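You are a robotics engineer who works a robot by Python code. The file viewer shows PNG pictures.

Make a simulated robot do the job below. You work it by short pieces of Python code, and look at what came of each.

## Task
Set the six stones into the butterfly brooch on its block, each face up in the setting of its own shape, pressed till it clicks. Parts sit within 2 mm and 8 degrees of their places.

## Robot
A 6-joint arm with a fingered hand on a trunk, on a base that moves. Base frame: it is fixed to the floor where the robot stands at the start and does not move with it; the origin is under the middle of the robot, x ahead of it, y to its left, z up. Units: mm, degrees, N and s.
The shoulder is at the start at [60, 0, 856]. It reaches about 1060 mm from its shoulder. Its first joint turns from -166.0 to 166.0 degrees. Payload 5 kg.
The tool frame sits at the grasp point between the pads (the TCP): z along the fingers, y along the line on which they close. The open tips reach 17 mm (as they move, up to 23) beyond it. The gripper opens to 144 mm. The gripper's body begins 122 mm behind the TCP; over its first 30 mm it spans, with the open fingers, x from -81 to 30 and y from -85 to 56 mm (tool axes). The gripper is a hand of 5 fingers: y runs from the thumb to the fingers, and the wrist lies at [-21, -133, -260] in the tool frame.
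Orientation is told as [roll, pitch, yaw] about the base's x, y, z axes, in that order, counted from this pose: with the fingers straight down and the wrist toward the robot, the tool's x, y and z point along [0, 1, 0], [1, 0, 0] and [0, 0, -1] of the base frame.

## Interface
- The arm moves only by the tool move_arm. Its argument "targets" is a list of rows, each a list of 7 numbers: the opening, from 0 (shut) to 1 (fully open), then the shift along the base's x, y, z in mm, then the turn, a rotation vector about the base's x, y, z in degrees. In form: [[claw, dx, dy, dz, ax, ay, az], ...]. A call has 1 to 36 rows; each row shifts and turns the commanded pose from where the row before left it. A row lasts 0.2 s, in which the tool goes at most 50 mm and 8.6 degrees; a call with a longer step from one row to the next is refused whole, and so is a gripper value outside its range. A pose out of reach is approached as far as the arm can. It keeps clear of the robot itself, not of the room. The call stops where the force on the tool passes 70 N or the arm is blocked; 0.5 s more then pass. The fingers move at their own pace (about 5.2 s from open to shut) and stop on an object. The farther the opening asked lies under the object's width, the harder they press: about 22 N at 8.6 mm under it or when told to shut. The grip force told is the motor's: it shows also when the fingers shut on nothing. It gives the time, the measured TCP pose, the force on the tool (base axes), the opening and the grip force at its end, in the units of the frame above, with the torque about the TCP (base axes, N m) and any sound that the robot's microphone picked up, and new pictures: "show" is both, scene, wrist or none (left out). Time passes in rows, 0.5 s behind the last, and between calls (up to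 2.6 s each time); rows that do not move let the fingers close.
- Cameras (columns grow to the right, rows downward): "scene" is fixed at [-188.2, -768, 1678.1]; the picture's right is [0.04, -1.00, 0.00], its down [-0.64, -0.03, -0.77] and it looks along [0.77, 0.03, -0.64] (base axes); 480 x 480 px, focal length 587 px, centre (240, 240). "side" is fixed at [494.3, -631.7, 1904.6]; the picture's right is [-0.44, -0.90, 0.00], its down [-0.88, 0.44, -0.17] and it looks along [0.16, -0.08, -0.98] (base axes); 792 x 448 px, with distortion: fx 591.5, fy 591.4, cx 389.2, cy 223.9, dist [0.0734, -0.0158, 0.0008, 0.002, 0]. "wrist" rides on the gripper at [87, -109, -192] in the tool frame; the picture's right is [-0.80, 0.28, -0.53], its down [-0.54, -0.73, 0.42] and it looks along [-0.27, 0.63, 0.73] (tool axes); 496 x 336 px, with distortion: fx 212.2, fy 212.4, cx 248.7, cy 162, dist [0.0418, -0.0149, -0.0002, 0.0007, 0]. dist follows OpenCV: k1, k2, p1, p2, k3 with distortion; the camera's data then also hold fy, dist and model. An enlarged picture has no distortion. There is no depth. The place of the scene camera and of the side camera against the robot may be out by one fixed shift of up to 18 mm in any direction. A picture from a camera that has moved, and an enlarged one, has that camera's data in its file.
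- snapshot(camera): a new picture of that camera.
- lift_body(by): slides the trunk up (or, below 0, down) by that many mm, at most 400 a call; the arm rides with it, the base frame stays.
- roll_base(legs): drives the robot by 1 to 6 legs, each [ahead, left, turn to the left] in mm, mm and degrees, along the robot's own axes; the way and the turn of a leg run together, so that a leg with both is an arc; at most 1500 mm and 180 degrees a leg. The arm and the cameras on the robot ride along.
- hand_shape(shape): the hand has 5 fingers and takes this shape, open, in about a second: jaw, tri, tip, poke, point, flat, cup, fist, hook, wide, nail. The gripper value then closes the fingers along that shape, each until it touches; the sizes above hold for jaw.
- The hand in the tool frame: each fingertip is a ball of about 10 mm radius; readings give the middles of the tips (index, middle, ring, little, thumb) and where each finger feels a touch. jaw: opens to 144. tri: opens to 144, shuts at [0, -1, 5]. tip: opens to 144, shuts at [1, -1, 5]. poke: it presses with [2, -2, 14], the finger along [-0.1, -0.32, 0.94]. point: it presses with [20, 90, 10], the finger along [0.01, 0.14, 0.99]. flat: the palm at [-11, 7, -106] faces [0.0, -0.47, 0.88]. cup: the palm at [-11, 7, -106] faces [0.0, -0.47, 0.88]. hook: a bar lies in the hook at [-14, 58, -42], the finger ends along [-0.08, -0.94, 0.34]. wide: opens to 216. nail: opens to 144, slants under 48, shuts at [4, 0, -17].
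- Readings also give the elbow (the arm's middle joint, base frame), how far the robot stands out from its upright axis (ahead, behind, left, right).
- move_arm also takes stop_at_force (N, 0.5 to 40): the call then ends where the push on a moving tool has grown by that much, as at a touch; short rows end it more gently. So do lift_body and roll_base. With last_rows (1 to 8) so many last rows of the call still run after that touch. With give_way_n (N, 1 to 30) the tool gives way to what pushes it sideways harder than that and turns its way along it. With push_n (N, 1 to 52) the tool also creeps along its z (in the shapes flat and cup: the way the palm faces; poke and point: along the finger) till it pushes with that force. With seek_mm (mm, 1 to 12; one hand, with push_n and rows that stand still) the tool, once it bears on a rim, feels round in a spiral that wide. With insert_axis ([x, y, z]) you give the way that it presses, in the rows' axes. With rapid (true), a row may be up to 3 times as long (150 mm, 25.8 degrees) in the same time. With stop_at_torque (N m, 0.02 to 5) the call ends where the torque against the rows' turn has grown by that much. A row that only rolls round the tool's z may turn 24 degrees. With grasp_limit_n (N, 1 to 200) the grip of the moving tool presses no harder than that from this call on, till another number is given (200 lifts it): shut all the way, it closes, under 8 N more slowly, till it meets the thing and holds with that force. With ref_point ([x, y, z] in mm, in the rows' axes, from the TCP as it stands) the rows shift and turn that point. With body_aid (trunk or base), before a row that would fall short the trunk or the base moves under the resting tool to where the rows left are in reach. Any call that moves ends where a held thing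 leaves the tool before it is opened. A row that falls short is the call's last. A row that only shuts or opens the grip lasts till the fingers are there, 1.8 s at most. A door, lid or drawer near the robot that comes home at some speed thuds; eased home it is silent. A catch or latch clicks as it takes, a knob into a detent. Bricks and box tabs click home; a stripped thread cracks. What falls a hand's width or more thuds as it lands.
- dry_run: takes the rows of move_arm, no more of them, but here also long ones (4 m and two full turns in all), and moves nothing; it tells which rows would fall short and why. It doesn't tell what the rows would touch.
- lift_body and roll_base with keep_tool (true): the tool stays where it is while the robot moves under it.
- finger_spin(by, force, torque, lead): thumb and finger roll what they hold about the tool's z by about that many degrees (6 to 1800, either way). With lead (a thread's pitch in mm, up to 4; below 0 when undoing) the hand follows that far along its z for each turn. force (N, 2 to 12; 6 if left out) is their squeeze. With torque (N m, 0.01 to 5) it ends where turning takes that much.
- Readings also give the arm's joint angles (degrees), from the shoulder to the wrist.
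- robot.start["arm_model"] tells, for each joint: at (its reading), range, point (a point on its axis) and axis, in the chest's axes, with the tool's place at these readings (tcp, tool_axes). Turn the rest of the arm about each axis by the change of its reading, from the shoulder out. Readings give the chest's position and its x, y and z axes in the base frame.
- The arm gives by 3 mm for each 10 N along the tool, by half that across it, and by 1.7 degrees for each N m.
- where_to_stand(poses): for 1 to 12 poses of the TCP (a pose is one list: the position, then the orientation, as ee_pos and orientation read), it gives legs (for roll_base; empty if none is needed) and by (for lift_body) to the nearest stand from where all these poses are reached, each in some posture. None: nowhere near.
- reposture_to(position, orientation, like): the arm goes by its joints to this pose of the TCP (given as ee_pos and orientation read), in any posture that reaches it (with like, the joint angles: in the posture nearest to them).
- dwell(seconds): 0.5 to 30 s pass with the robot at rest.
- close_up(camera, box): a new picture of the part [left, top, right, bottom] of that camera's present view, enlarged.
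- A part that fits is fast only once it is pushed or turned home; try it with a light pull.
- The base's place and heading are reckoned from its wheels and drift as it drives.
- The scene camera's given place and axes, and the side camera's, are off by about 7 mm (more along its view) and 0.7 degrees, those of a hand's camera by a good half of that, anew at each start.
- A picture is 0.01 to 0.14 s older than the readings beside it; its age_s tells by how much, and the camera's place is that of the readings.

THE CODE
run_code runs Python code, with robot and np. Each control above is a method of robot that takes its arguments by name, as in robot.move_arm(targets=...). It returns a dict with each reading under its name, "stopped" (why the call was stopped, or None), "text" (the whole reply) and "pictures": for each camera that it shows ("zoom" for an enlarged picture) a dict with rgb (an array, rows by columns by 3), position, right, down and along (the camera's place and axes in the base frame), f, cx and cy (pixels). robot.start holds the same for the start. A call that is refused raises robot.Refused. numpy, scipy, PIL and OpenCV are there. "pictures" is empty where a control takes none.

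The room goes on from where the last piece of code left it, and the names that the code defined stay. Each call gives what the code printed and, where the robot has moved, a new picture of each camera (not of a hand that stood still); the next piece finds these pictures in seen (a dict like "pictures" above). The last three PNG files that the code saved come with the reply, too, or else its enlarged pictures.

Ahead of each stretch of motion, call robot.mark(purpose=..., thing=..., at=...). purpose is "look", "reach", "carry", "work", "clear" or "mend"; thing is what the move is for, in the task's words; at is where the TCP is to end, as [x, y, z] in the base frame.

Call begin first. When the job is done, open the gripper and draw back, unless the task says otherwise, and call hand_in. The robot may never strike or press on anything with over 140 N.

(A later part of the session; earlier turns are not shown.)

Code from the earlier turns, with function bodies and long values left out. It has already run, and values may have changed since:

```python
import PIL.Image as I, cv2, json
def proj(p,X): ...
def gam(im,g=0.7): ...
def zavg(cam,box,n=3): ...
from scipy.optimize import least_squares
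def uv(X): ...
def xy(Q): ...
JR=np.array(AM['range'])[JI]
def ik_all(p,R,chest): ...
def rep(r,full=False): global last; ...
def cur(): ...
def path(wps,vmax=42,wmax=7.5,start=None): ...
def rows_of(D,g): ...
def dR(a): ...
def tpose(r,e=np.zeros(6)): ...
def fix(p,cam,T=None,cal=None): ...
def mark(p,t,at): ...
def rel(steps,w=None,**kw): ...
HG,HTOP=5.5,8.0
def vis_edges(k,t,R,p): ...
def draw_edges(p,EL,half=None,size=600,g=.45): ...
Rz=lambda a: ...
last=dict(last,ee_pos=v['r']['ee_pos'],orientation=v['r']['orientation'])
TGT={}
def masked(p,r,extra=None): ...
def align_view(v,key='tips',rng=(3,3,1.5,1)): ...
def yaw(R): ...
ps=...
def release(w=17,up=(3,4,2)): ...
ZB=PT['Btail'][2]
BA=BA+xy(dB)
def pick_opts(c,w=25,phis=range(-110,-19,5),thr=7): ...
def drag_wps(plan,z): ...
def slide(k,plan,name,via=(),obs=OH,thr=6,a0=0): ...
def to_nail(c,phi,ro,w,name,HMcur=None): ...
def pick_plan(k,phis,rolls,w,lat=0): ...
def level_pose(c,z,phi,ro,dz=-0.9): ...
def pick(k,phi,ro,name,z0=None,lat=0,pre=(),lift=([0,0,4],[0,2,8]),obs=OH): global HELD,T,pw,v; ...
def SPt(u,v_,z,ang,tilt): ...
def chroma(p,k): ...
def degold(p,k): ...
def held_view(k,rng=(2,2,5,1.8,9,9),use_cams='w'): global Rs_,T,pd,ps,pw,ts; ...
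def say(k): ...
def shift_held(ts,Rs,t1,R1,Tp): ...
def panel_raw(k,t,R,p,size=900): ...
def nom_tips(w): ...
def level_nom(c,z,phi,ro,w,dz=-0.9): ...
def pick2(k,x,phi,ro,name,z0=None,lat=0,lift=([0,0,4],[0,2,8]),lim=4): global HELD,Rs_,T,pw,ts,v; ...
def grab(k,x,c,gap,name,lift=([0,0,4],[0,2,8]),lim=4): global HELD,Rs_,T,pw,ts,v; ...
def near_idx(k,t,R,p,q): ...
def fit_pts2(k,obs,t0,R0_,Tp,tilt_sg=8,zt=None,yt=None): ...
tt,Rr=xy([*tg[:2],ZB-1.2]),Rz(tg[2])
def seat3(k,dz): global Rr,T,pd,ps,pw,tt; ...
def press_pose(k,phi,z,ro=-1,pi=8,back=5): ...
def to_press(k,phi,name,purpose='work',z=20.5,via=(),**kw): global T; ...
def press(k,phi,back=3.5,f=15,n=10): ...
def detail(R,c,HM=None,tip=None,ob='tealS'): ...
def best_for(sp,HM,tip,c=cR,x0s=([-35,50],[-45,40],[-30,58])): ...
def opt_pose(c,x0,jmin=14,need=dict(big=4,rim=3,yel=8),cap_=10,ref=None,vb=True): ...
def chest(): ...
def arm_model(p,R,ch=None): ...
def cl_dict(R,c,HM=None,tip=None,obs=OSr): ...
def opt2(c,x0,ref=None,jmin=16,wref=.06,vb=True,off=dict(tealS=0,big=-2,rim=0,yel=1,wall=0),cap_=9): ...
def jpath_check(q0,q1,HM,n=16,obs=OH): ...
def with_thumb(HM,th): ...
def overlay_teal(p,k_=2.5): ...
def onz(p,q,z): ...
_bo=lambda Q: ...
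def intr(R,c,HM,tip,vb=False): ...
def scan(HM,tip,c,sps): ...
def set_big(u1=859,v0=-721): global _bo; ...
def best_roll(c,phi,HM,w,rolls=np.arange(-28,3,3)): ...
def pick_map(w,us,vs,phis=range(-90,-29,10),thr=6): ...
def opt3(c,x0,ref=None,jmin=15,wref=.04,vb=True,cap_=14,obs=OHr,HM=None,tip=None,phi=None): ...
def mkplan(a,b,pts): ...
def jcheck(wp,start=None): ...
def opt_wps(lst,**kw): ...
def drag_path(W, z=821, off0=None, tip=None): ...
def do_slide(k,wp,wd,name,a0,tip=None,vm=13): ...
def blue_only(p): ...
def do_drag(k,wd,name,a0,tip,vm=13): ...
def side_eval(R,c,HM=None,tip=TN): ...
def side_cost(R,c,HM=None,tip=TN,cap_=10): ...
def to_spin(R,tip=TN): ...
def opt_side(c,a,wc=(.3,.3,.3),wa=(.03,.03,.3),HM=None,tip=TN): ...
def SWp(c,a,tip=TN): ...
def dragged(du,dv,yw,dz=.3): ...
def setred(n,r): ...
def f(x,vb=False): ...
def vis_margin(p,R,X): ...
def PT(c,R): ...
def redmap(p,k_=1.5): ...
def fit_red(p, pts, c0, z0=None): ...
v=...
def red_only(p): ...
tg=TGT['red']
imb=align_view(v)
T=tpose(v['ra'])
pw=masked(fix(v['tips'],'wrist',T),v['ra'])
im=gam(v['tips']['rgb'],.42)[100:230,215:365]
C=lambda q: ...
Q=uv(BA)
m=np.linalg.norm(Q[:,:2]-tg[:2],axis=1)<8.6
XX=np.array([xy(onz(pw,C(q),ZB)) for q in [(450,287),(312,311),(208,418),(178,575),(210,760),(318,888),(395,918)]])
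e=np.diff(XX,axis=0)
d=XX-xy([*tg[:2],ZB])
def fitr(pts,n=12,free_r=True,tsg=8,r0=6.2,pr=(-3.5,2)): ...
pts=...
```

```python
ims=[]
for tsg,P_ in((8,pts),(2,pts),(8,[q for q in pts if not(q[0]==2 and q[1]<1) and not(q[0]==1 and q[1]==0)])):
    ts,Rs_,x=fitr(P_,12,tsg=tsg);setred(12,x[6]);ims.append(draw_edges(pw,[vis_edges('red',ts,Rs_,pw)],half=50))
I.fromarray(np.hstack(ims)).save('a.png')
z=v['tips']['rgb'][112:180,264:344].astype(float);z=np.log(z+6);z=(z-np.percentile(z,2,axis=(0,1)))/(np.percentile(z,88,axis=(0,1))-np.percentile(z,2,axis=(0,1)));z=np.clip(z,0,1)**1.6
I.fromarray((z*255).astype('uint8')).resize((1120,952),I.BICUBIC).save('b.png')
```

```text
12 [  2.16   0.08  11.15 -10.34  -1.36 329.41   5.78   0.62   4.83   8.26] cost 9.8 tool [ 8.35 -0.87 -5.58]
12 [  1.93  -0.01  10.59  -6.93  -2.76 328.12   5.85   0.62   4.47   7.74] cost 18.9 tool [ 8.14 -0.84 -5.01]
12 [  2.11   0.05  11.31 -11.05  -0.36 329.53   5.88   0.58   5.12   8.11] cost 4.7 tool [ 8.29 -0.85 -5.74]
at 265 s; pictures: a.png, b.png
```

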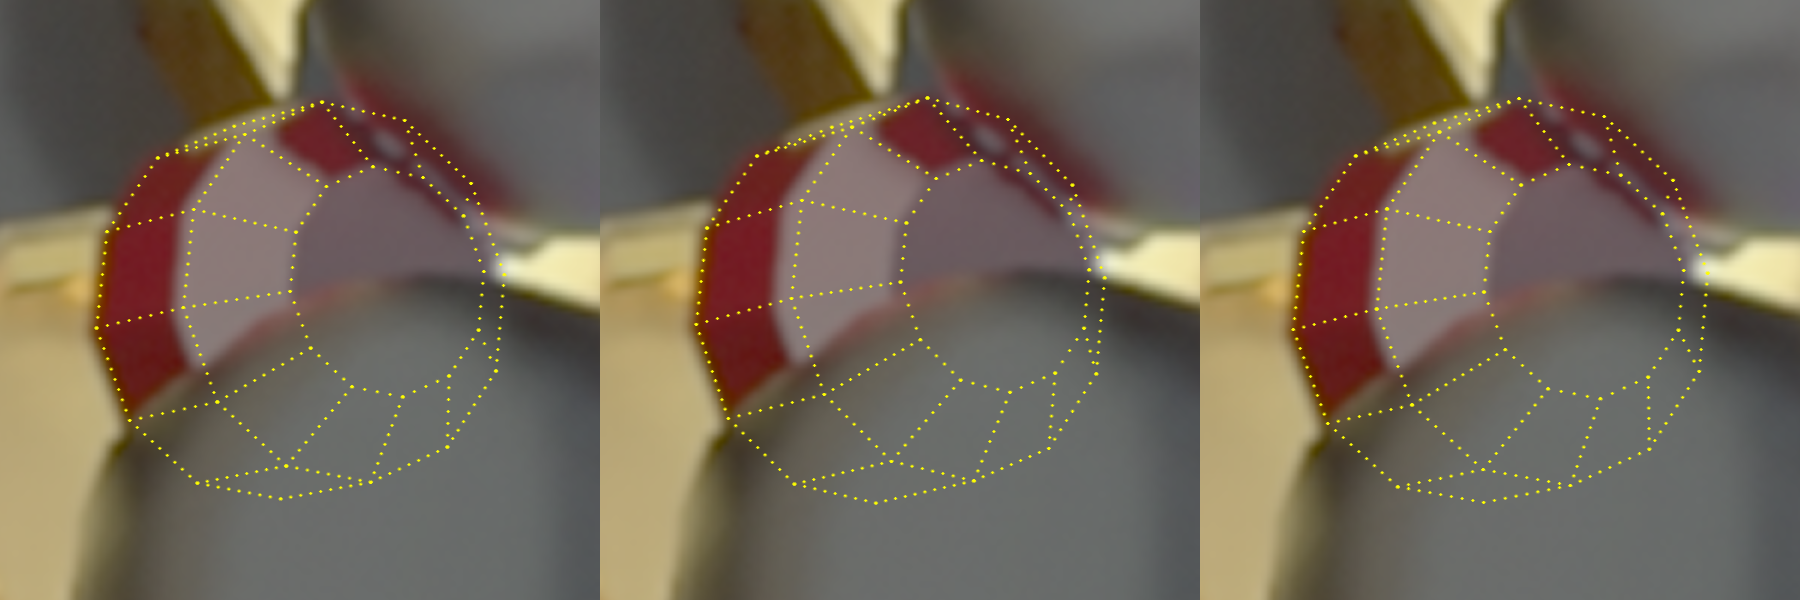

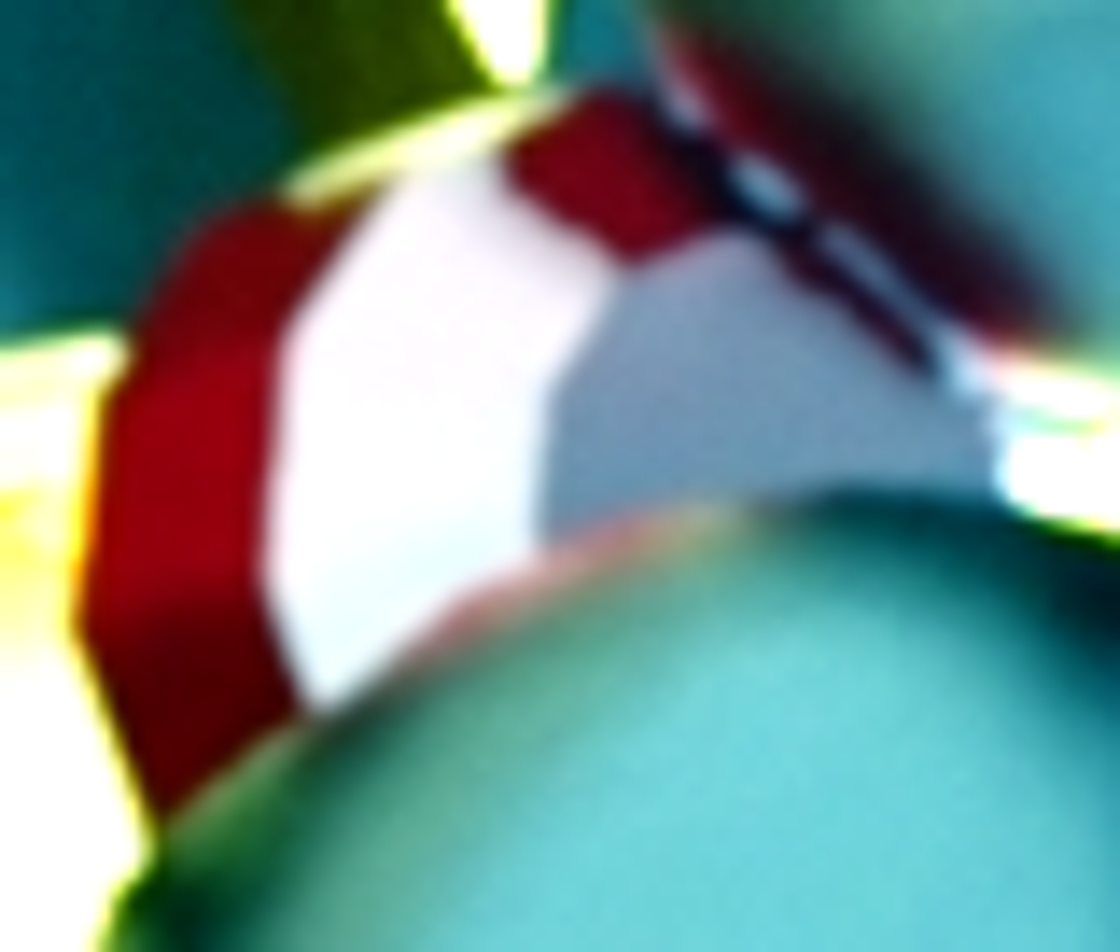

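```python
TGT['red'][2]=319.5
HELD=(T[1].T@(ts-T[0]),T[1].T@Rs_)
Rn=Rz(-8)@T[1];pn=xy([*tg[:2],ZB+3.2])-Rn@HELD[0]
p,R=cur();print(ik_all(pn+(p-T[0]),Rz(-8)@R,chest())[0].round(1),last['joint angles'],JR[3])
P,Rr,D=path([(pn,Rn)],4,4,start=T);print(D.round(1));print(robot.dry_run(targets=rows_of(D,0))['text'])
```

```text
[ 11.2  65.9  54.9 162.1 -81.9 -47.4] [11.5, 61.7, 0.0, 61.7, 156.0, -73.6, -53.9] [-164.  164.]
[[-0.5  0.4 -2.   0.   0.  -2. ]
 [-1.   0.8 -4.1 -0.  -0.  -4. ]
 [-0.5  0.4 -2.   0.  -0.  -2. ]]
every row is in reach
fingertips at the last pose, as now bent (base frame): [[830.0, -599.0, 845.0], [821.0, -578.0, 909.0], [799.0, -570.0, 919.0], [783.0, -566.0, 929.0], [834.0, -573.0, 847.0]]
at 265 s; pictures: scene, wrist, side
```

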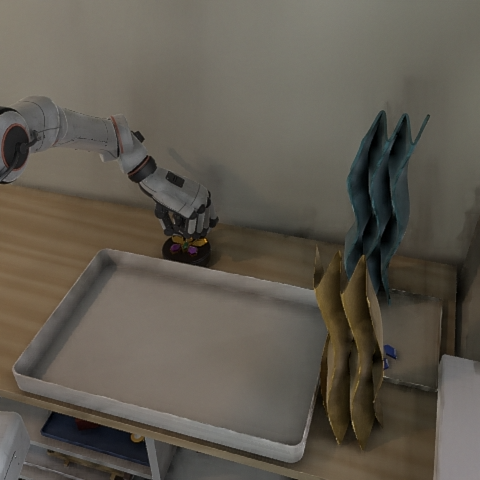

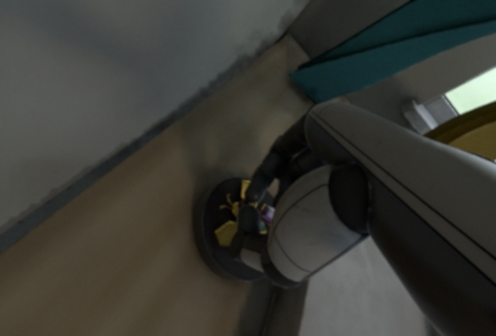

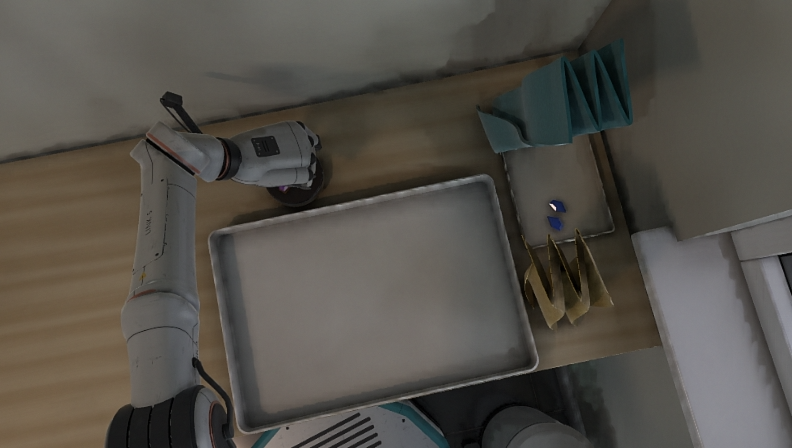

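```python
Rn=Rz(-7.5)@T[1];pn=xy([*tg[:2],ZB+3.4])-Rn@HELD[0];P,Rr,D=path([(pn,Rn)],4,4,start=T)
rep(robot.move_arm(targets=rows_of(D,0),stop_at_force=3))
seat3('red',-1.2)
ts,Rs_=T[0]+T[1]@HELD[0],T[1]@HELD[1]
I.fromarray(np.hstack([draw_edges(pw,[vis_edges('red',ts,Rs_,pw)],half=60),draw_edges(pw,[vis_edges('red',tt,Rr,pw)],half=60),draw_edges(ps,[vis_edges('red',ts,Rs_,ps)],half=60)])).save('c.png')
im=gam(v['tips']['rgb'],.42)[100:230,215:365];I.fromarray(im).resize((1200,1040),I.BICUBIC).save('a.png')
```

```text
t 265.5 stop None | uv [ 948.39 -362.18  830.4 ] phi -87.4 ori [-2.9, -1.5, -101.9] F [0.3, 1.1, 0.1] w 4.9 gf 3.8
    {'touch': [[6.7, 3.8, -10.8], None, None, None, [7.3, -7.5, -9.1]], "joints allow a turn about the tool's z of": [0.0, -60.0]}
brooch seen off by [ 2.35  1.02 -1.33] score 0.21
by HELD [-0.19 -1.02  3.96] tips [array([ -2. , -13.3,  15.3]), array([-6. , 12.5, 16.4])]
at 265 s; pictures: scene, wrist, side, b.png, c.png, a.png
```

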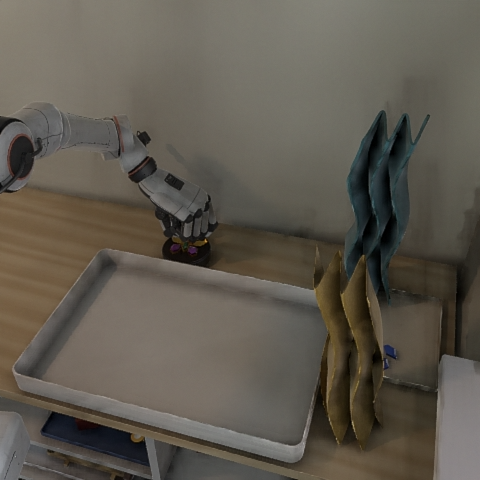

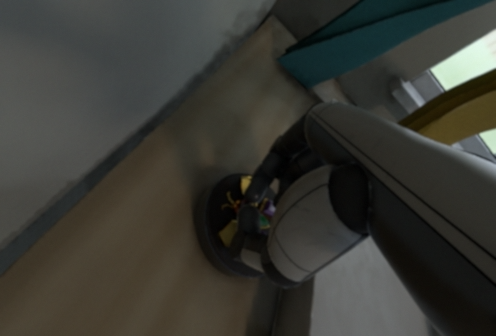

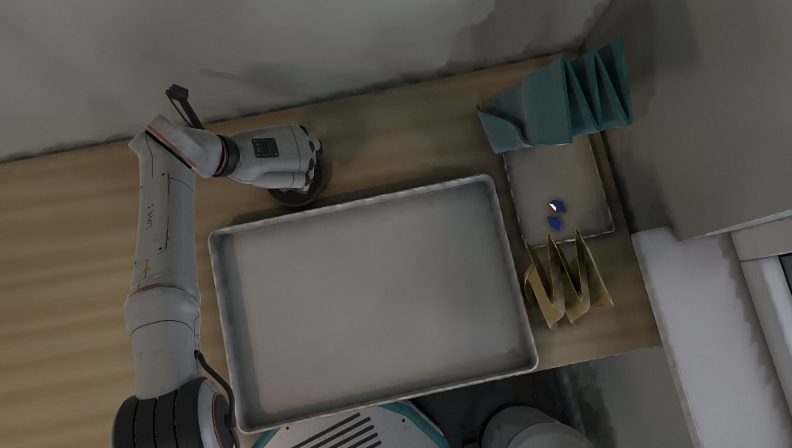

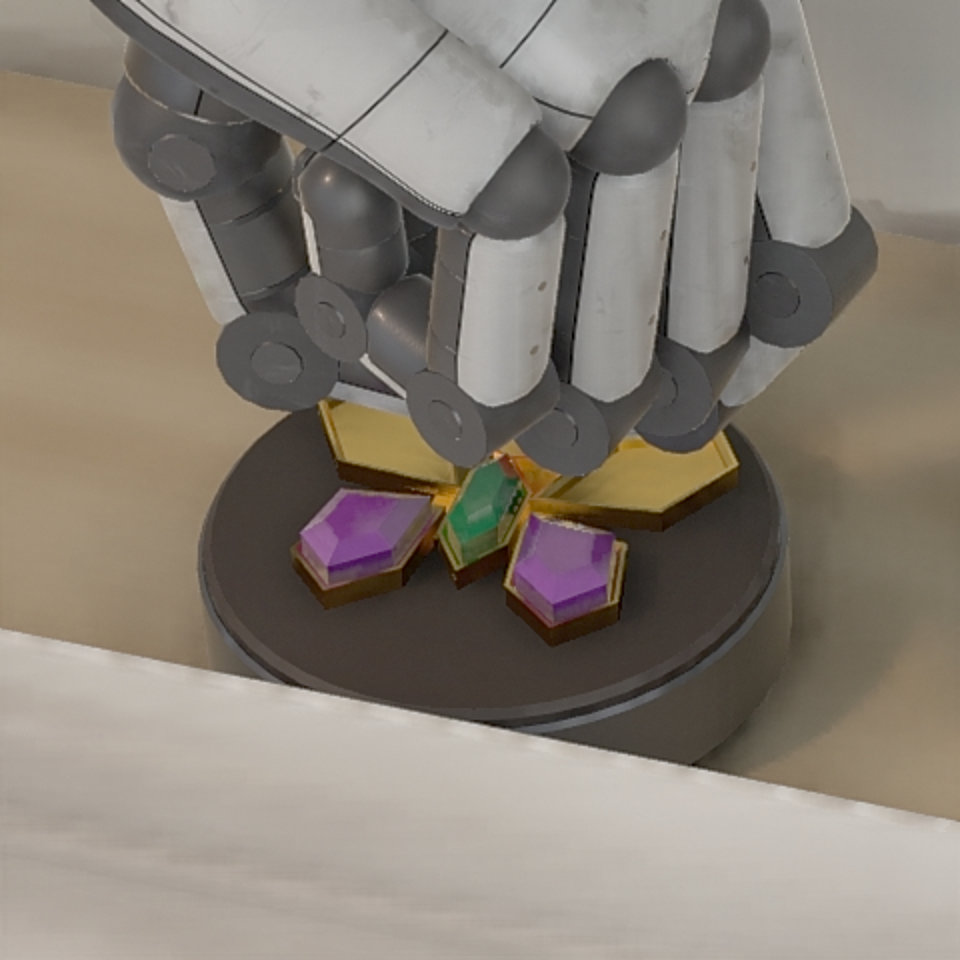

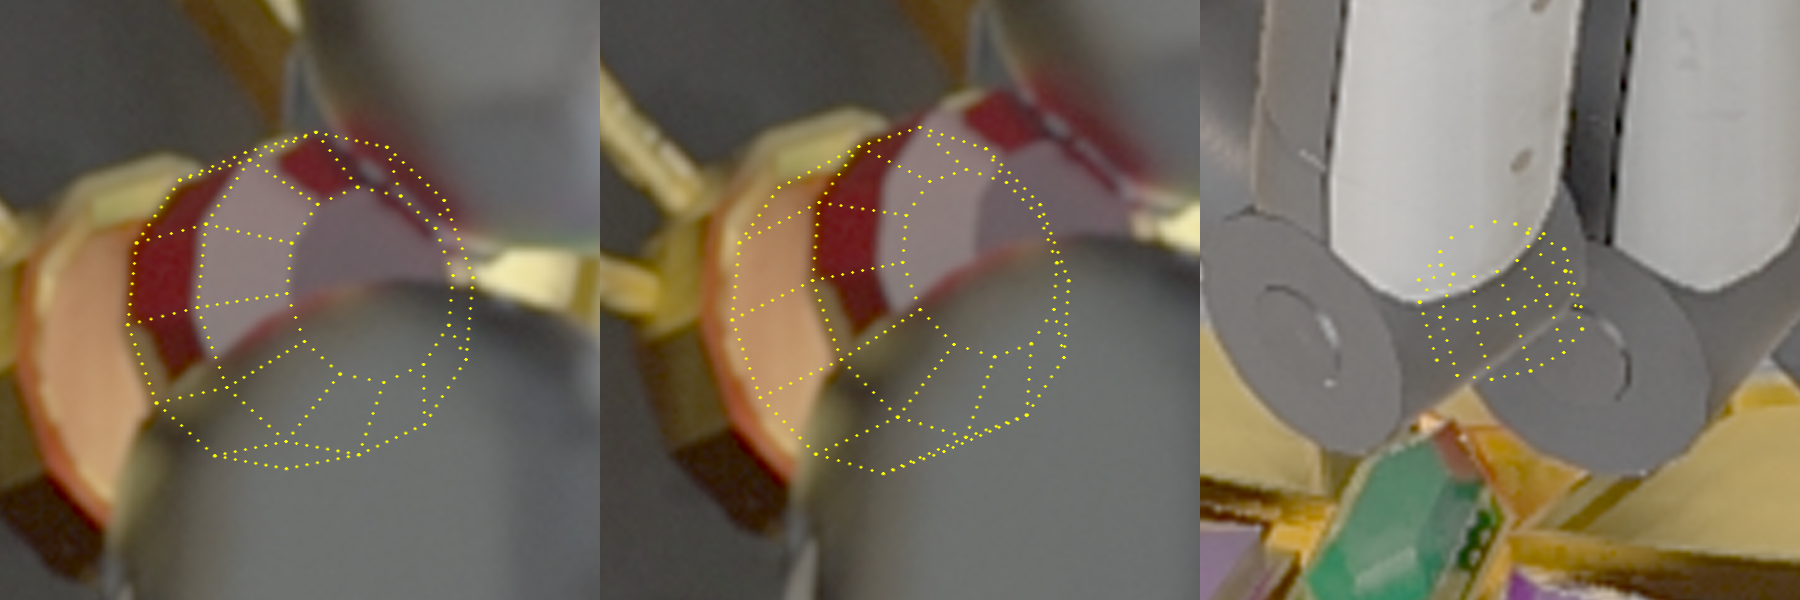

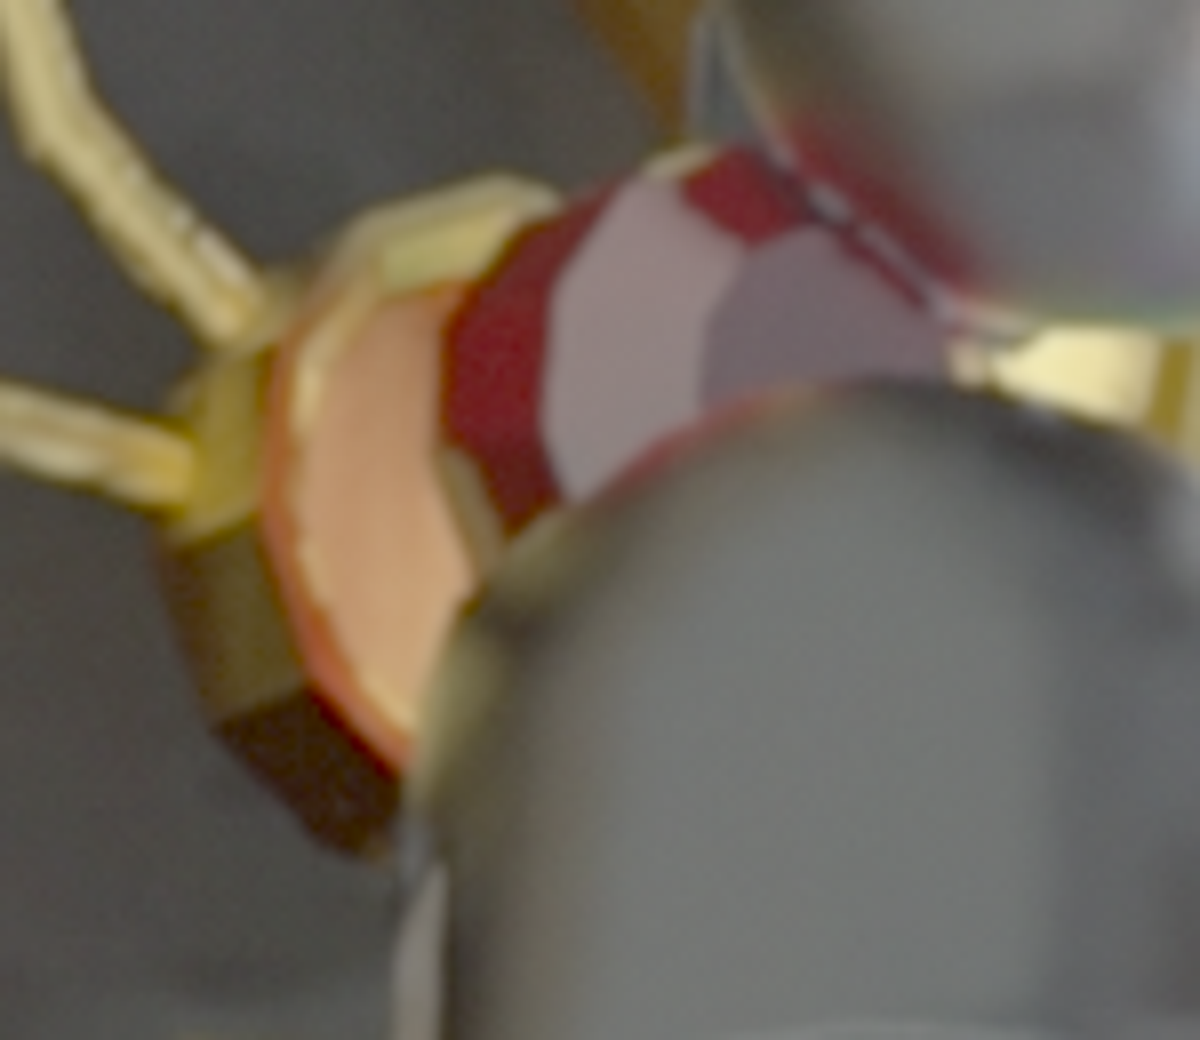

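```python
XX=np.array([xy(onz(pw,C(q),ZB)) for q in [(502,174),(365,213),(275,342),(258,510),(305,685)]])
def f(x):
    a=np.radians(x[2]+30*np.arange(len(XX)));return np.r_[(XX[:,:2]-xy([tg[0]+x[0],tg[1]+x[1],0])[:2]-x[3]*np.c_[np.cos(a),np.sin(a)]).ravel()/.12,(x[3]-8.05)/.1]
s=least_squares(f,[0,0,-70,8]);print(s.x,s.fun.round(1))
print('stone - setting',uv(ts)-[tg[0]+s.x[0],tg[1]+s.x[1],ZB],'yaw',yaw(Rs_)%30,s.x[2]%30)
d=ts-pw['position'];print('ray',uv(d/-d[2]))
```

```text
[ -0.12   0.38 -71.87   8.17] [ 0.1 -1.1  0.2 -0.8 -0.6  1.  -1.2  0.1  1.5  0.8  1.2]
stone - setting [-0.07 -1.39  3.96] yaw 23.70245447127993 18.125139681231275
ray [-0.46 -0.64 -1.  ]
at 265 s; pictures: none, as the robot has not moved
```

```python
rel([[0.2,1.5,-1.0],[0,0,-1],[0,0,-.8],[0,0,-.7],[0,0,-.7],[0,0,-.6]],stop_at_force=2.5)
seat3('red',-1.2)
im=gam(v['tips']['rgb'],.42)[100:230,215:365];I.fromarray(im).resize((1200,1040),I.BICUBIC).save('a.png')
```

```text
t 267.1 stop stopped in row 6: the force on the tool changed by as much as was asked; the commanded pose now lies on the row's line, as far along as the tool got | uv [ 947.07 -360.25  827.9 ] phi -87.3 ori [-2.9, -1.3, -101.8] F [-0.1, 0.5, 1.0] w 3.7 gf 3.8
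    {'touch': [[7.0, 6.0, -8.9], None, None, None, [6.0, -7.2, -8.0]], "joints allow a turn about the tool's z of": [0.0, -60.0], 'stopped in row 6': "the force on the tool changed by as much as was asked; the commanded pose now lies on the row's line, as far along as the tool got"}
brooch seen off by [-0.32  0.91 -0.1 ] score 0.23
by HELD [1.42 0.45 1.66] tips [array([ -0. , -12.5,  11.3]), array([-4. , 14.3, 13.8])]
at 267 s; pictures: scene, wrist, side, b.png, c.png, a.png
```

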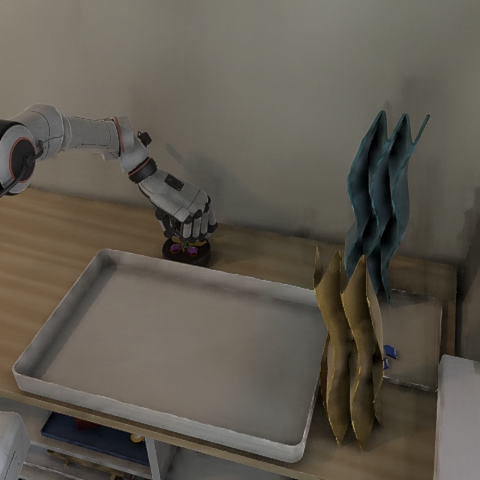

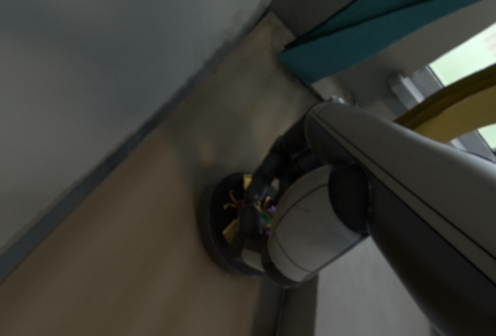

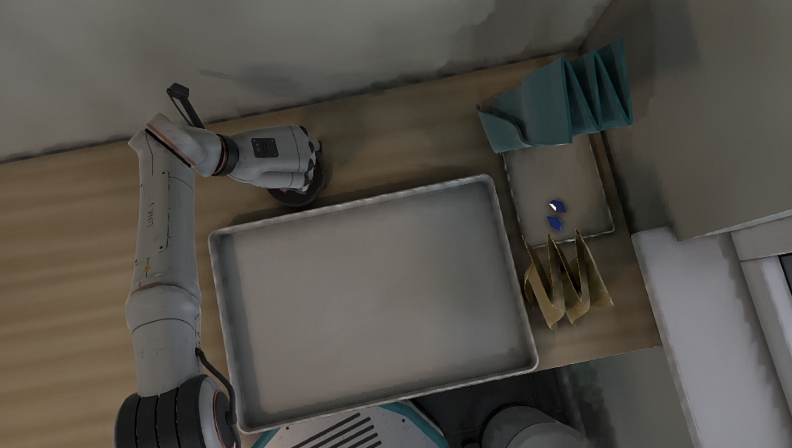

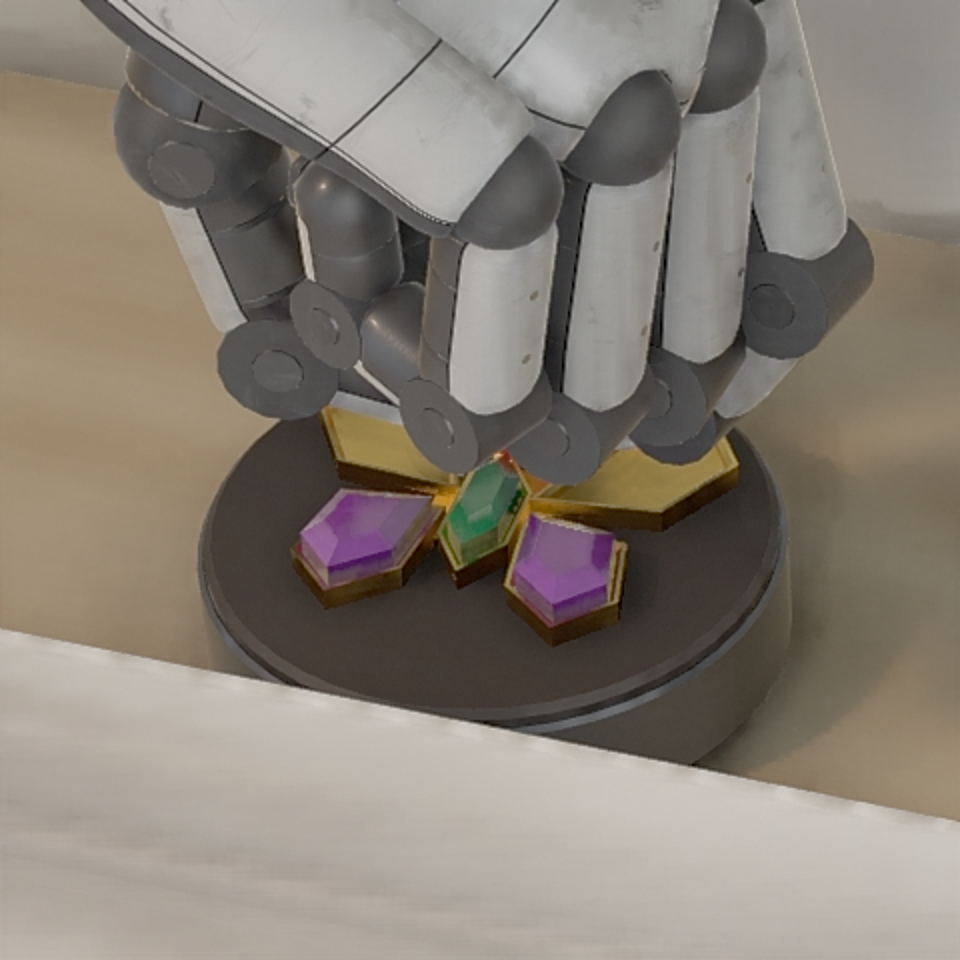

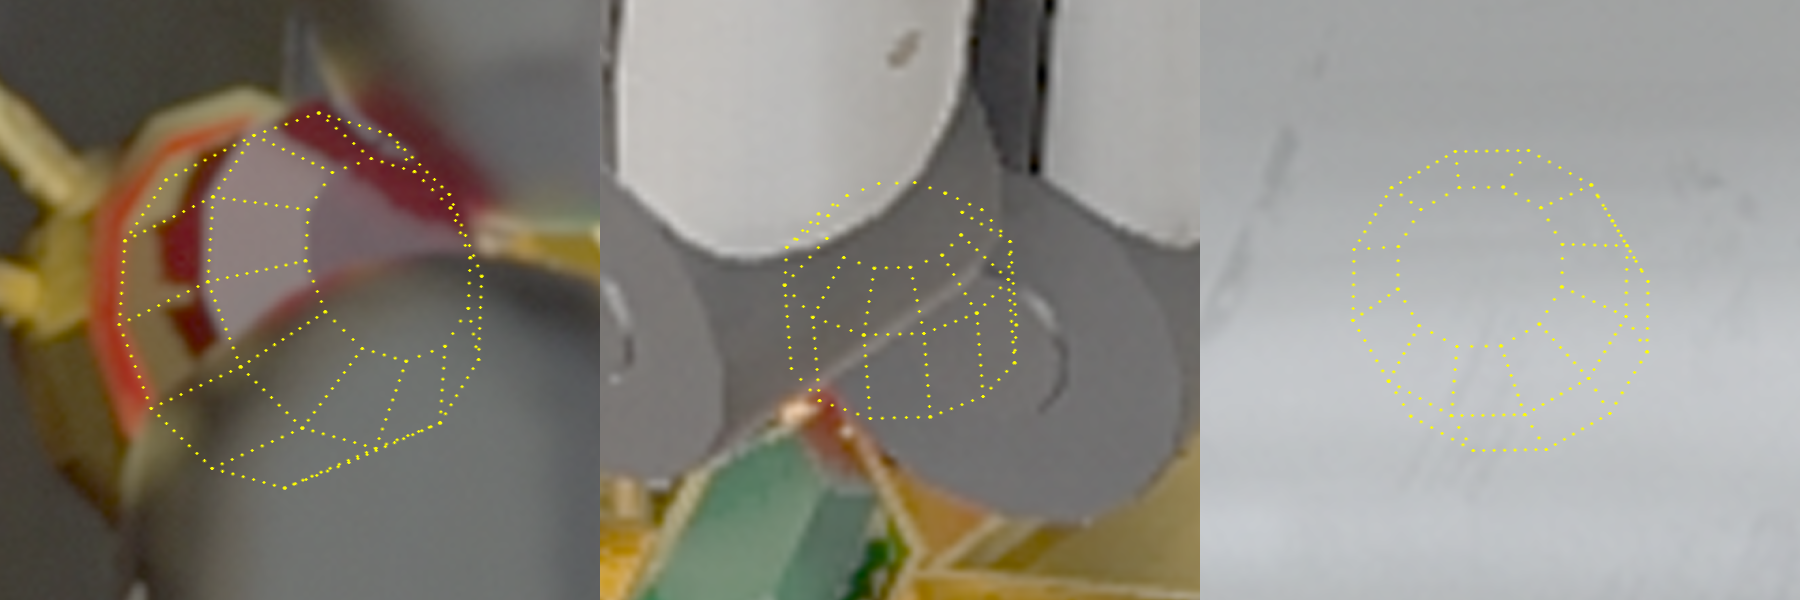

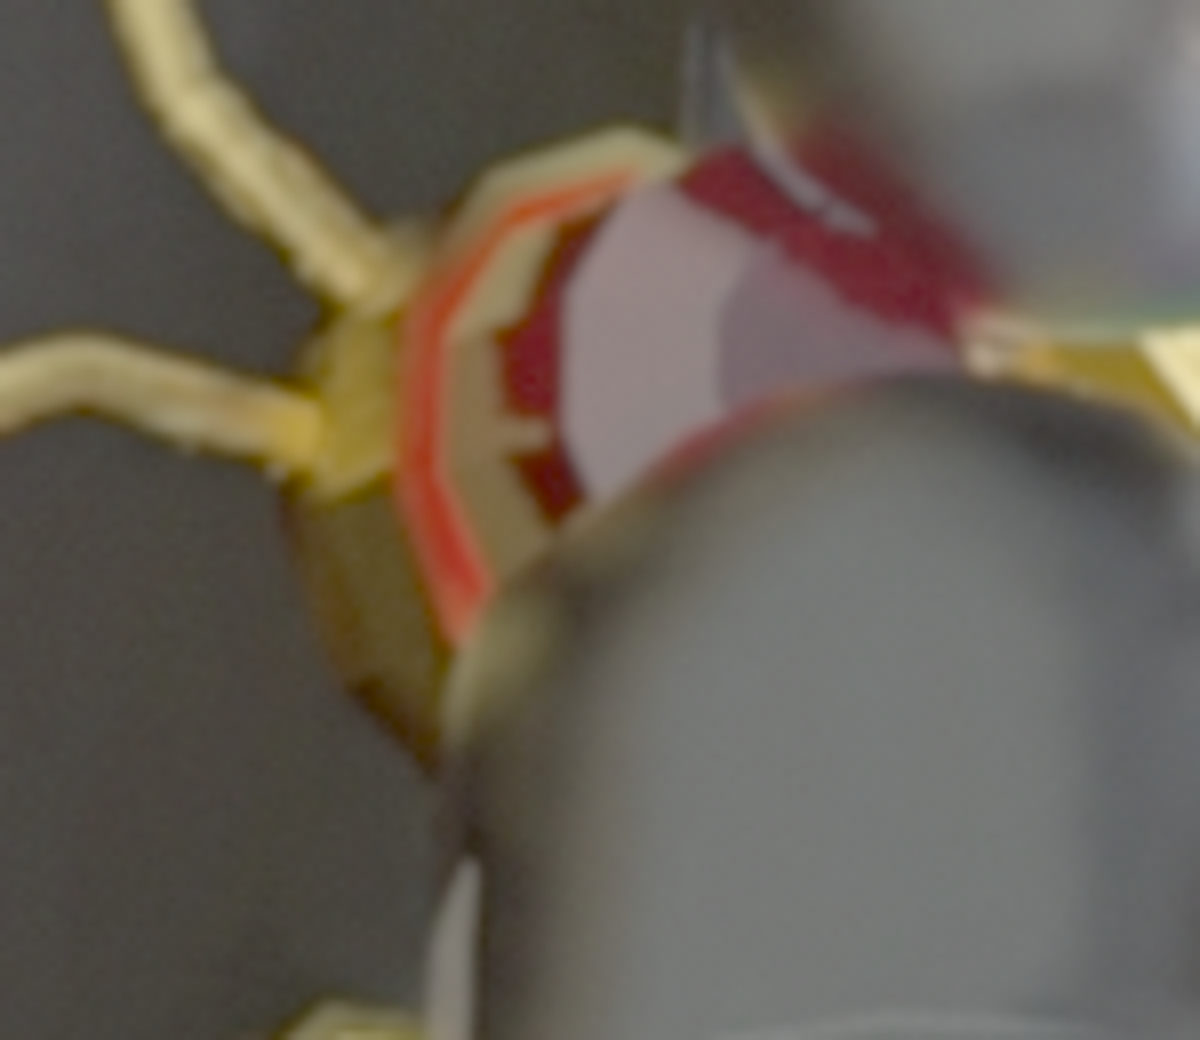

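```python
mark('clear','red stone',cur()[0]+[0,0,7])
release(w=10,up=(3,3,1))
seat3('red',-1.2)
for ph in(-86,-82,-78,-72):
    g_=press_pose('red',ph,16);print(ph,ik_all(*g_,chest())[0].round(1))
```

```text
t 269.1 stop None | uv [ 948.37 -360.12  835.2 ] phi -87.3 ori [-2.9, -1.3, -101.8] F [-0.2, 0.1, -0.1] w 10.8 gf 0.1
    {"joints allow a turn about the tool's z of": [0.0, -60.0]}
[[3.7, 15.9, -16.0], [-11.5, -4.9, -67.9], [-34.7, -8.7, -79.1], [-52.6, -12.5, -88.0], [2.6, -15.5, -18.8]]
brooch seen off by [ 0.58 -0.24  0.29] score 0.25
by HELD [1.56 0.46 8.08] tips [array([ -1.8, -16.2,  18.9]), array([-4.1, 15.2, 21.1])]
-86 [ 14.4  61.9  59.1 167.3 -73.2 -57.2]
-82 [ 14.6  60.6  61.5 165.2 -69.6 -61. ]
-78 [ 14.8  59.4  63.8 163.2 -66.  -64.9]
-72 [ 15.2  57.8  66.9 160.5 -60.9 -70.9]
at 269 s; pictures: scene, wrist, side, a.png, b.png, c.png
```

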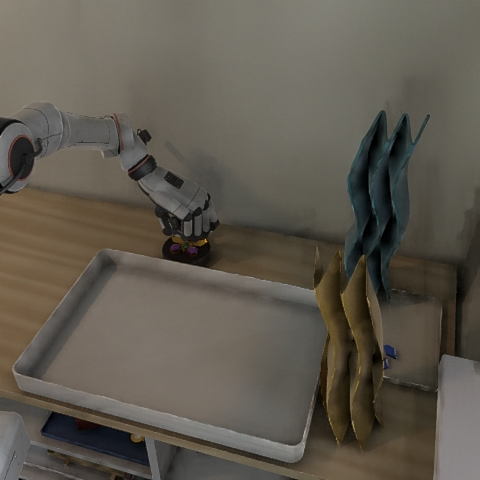

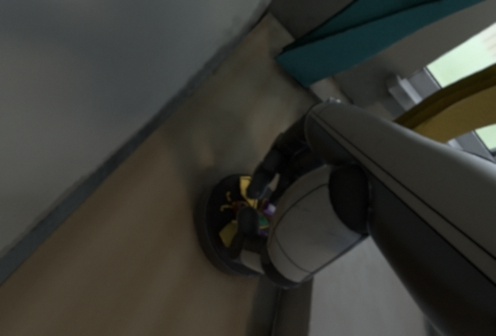

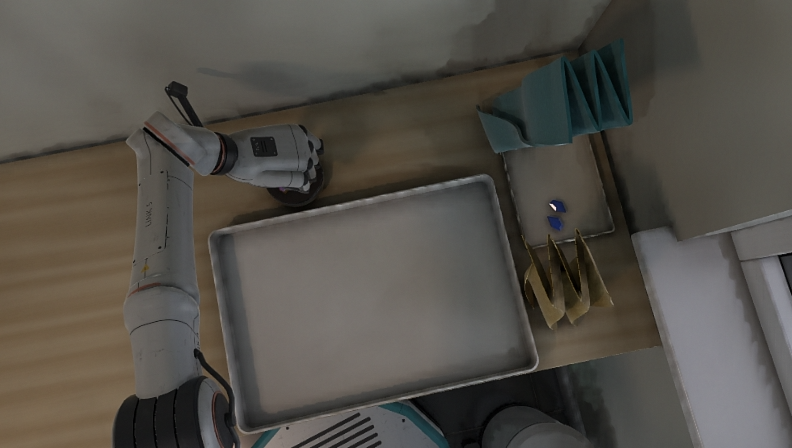

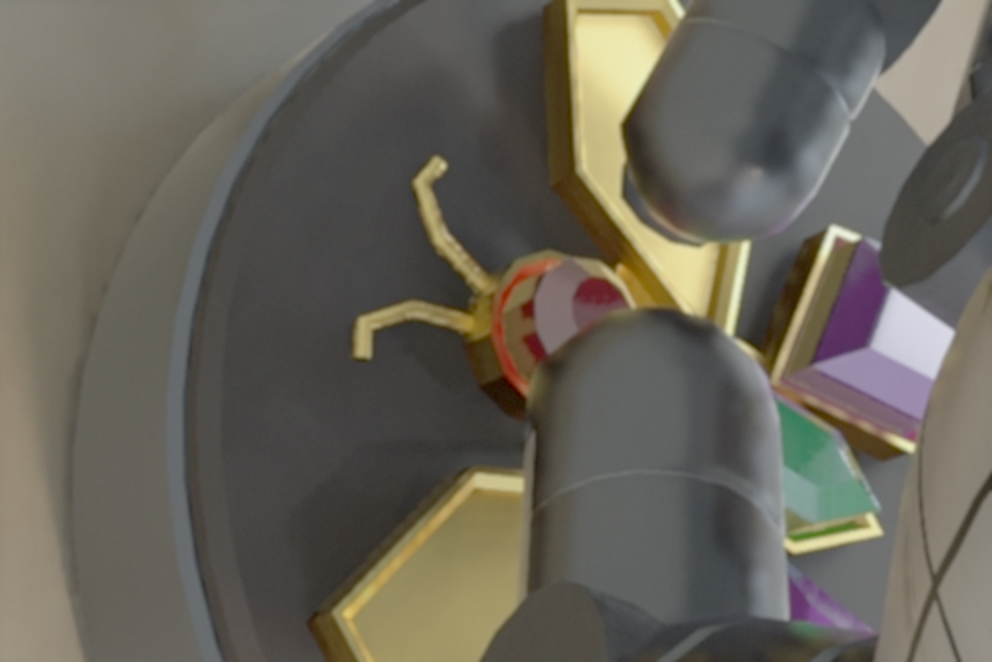

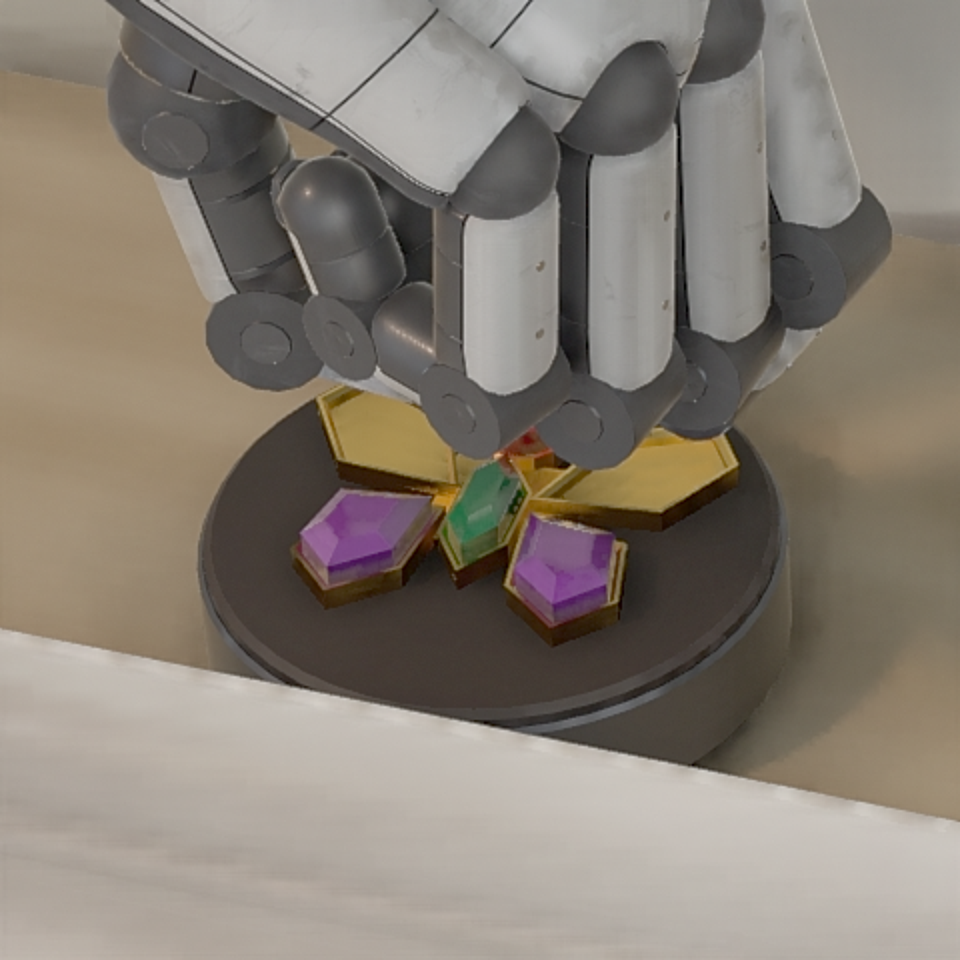

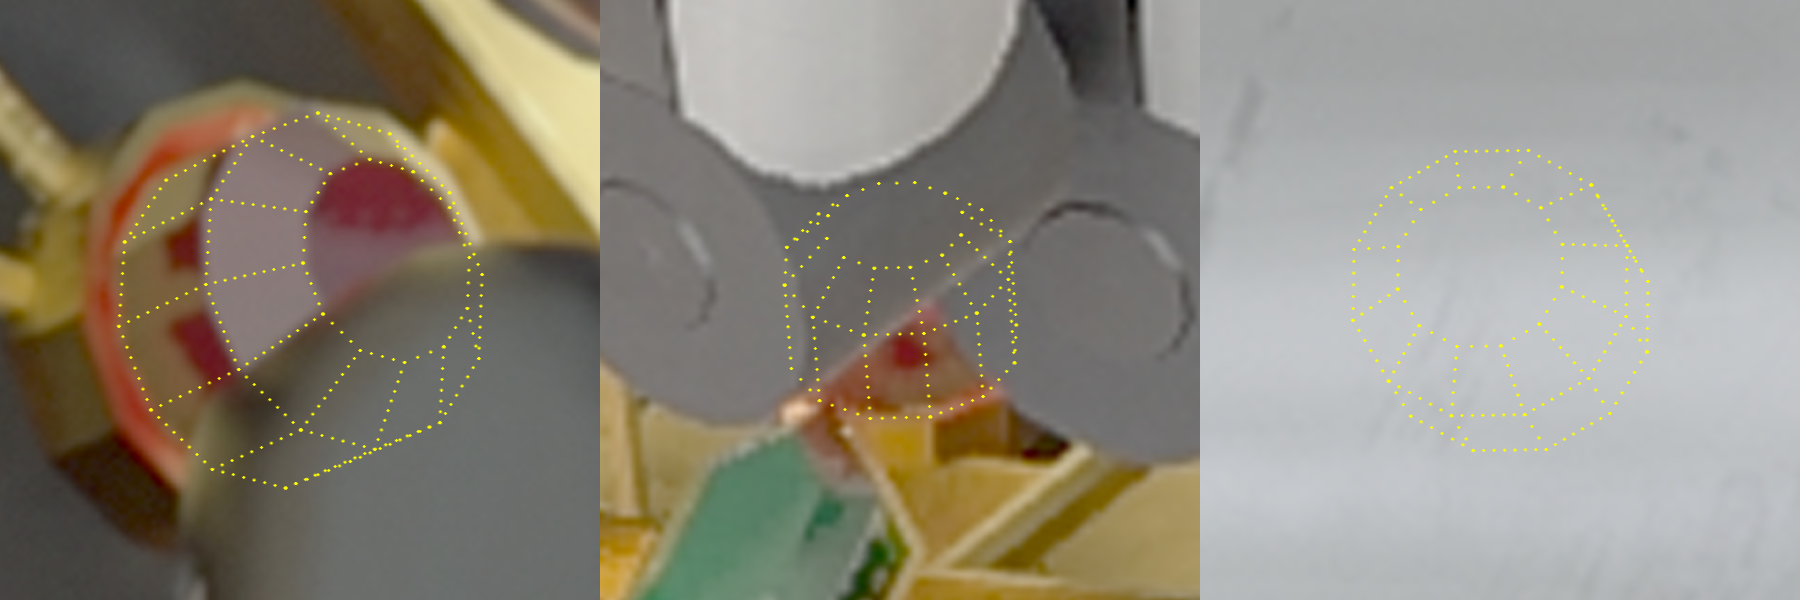

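```python
to_press('red',-70,'red stone',z=21.5,back=3.5);seat3('red',-1.2)
```

```text
t 271.4 stop None | uv [ 947.43 -357.26  839.1 ] phi -70.0 ori [-0.8, 7.8, -84.5] F [-0.1, 0.0, 0.7] w 0.0 gf 2.3
    {"joints allow a turn about the tool's z of": [10.0, -40.0]}
[[5.3, 8.1, -14.8], [-12.9, -5.0, -76.9], [-35.1, -8.9, -85.2], [-51.0, -9.7, -94.6], [2.3, -10.4, -18.2]]
brooch seen off by [ 0.2  -0.05 -0.09] score 0.19
by HELD [ 1.34  5.5  13.31] tips [array([ 2.1, -5. , 21.1]), array([-6.8, 10.8, 27. ])]
at 271 s; pictures: scene, wrist, side, a.png, b.png, c.png
```

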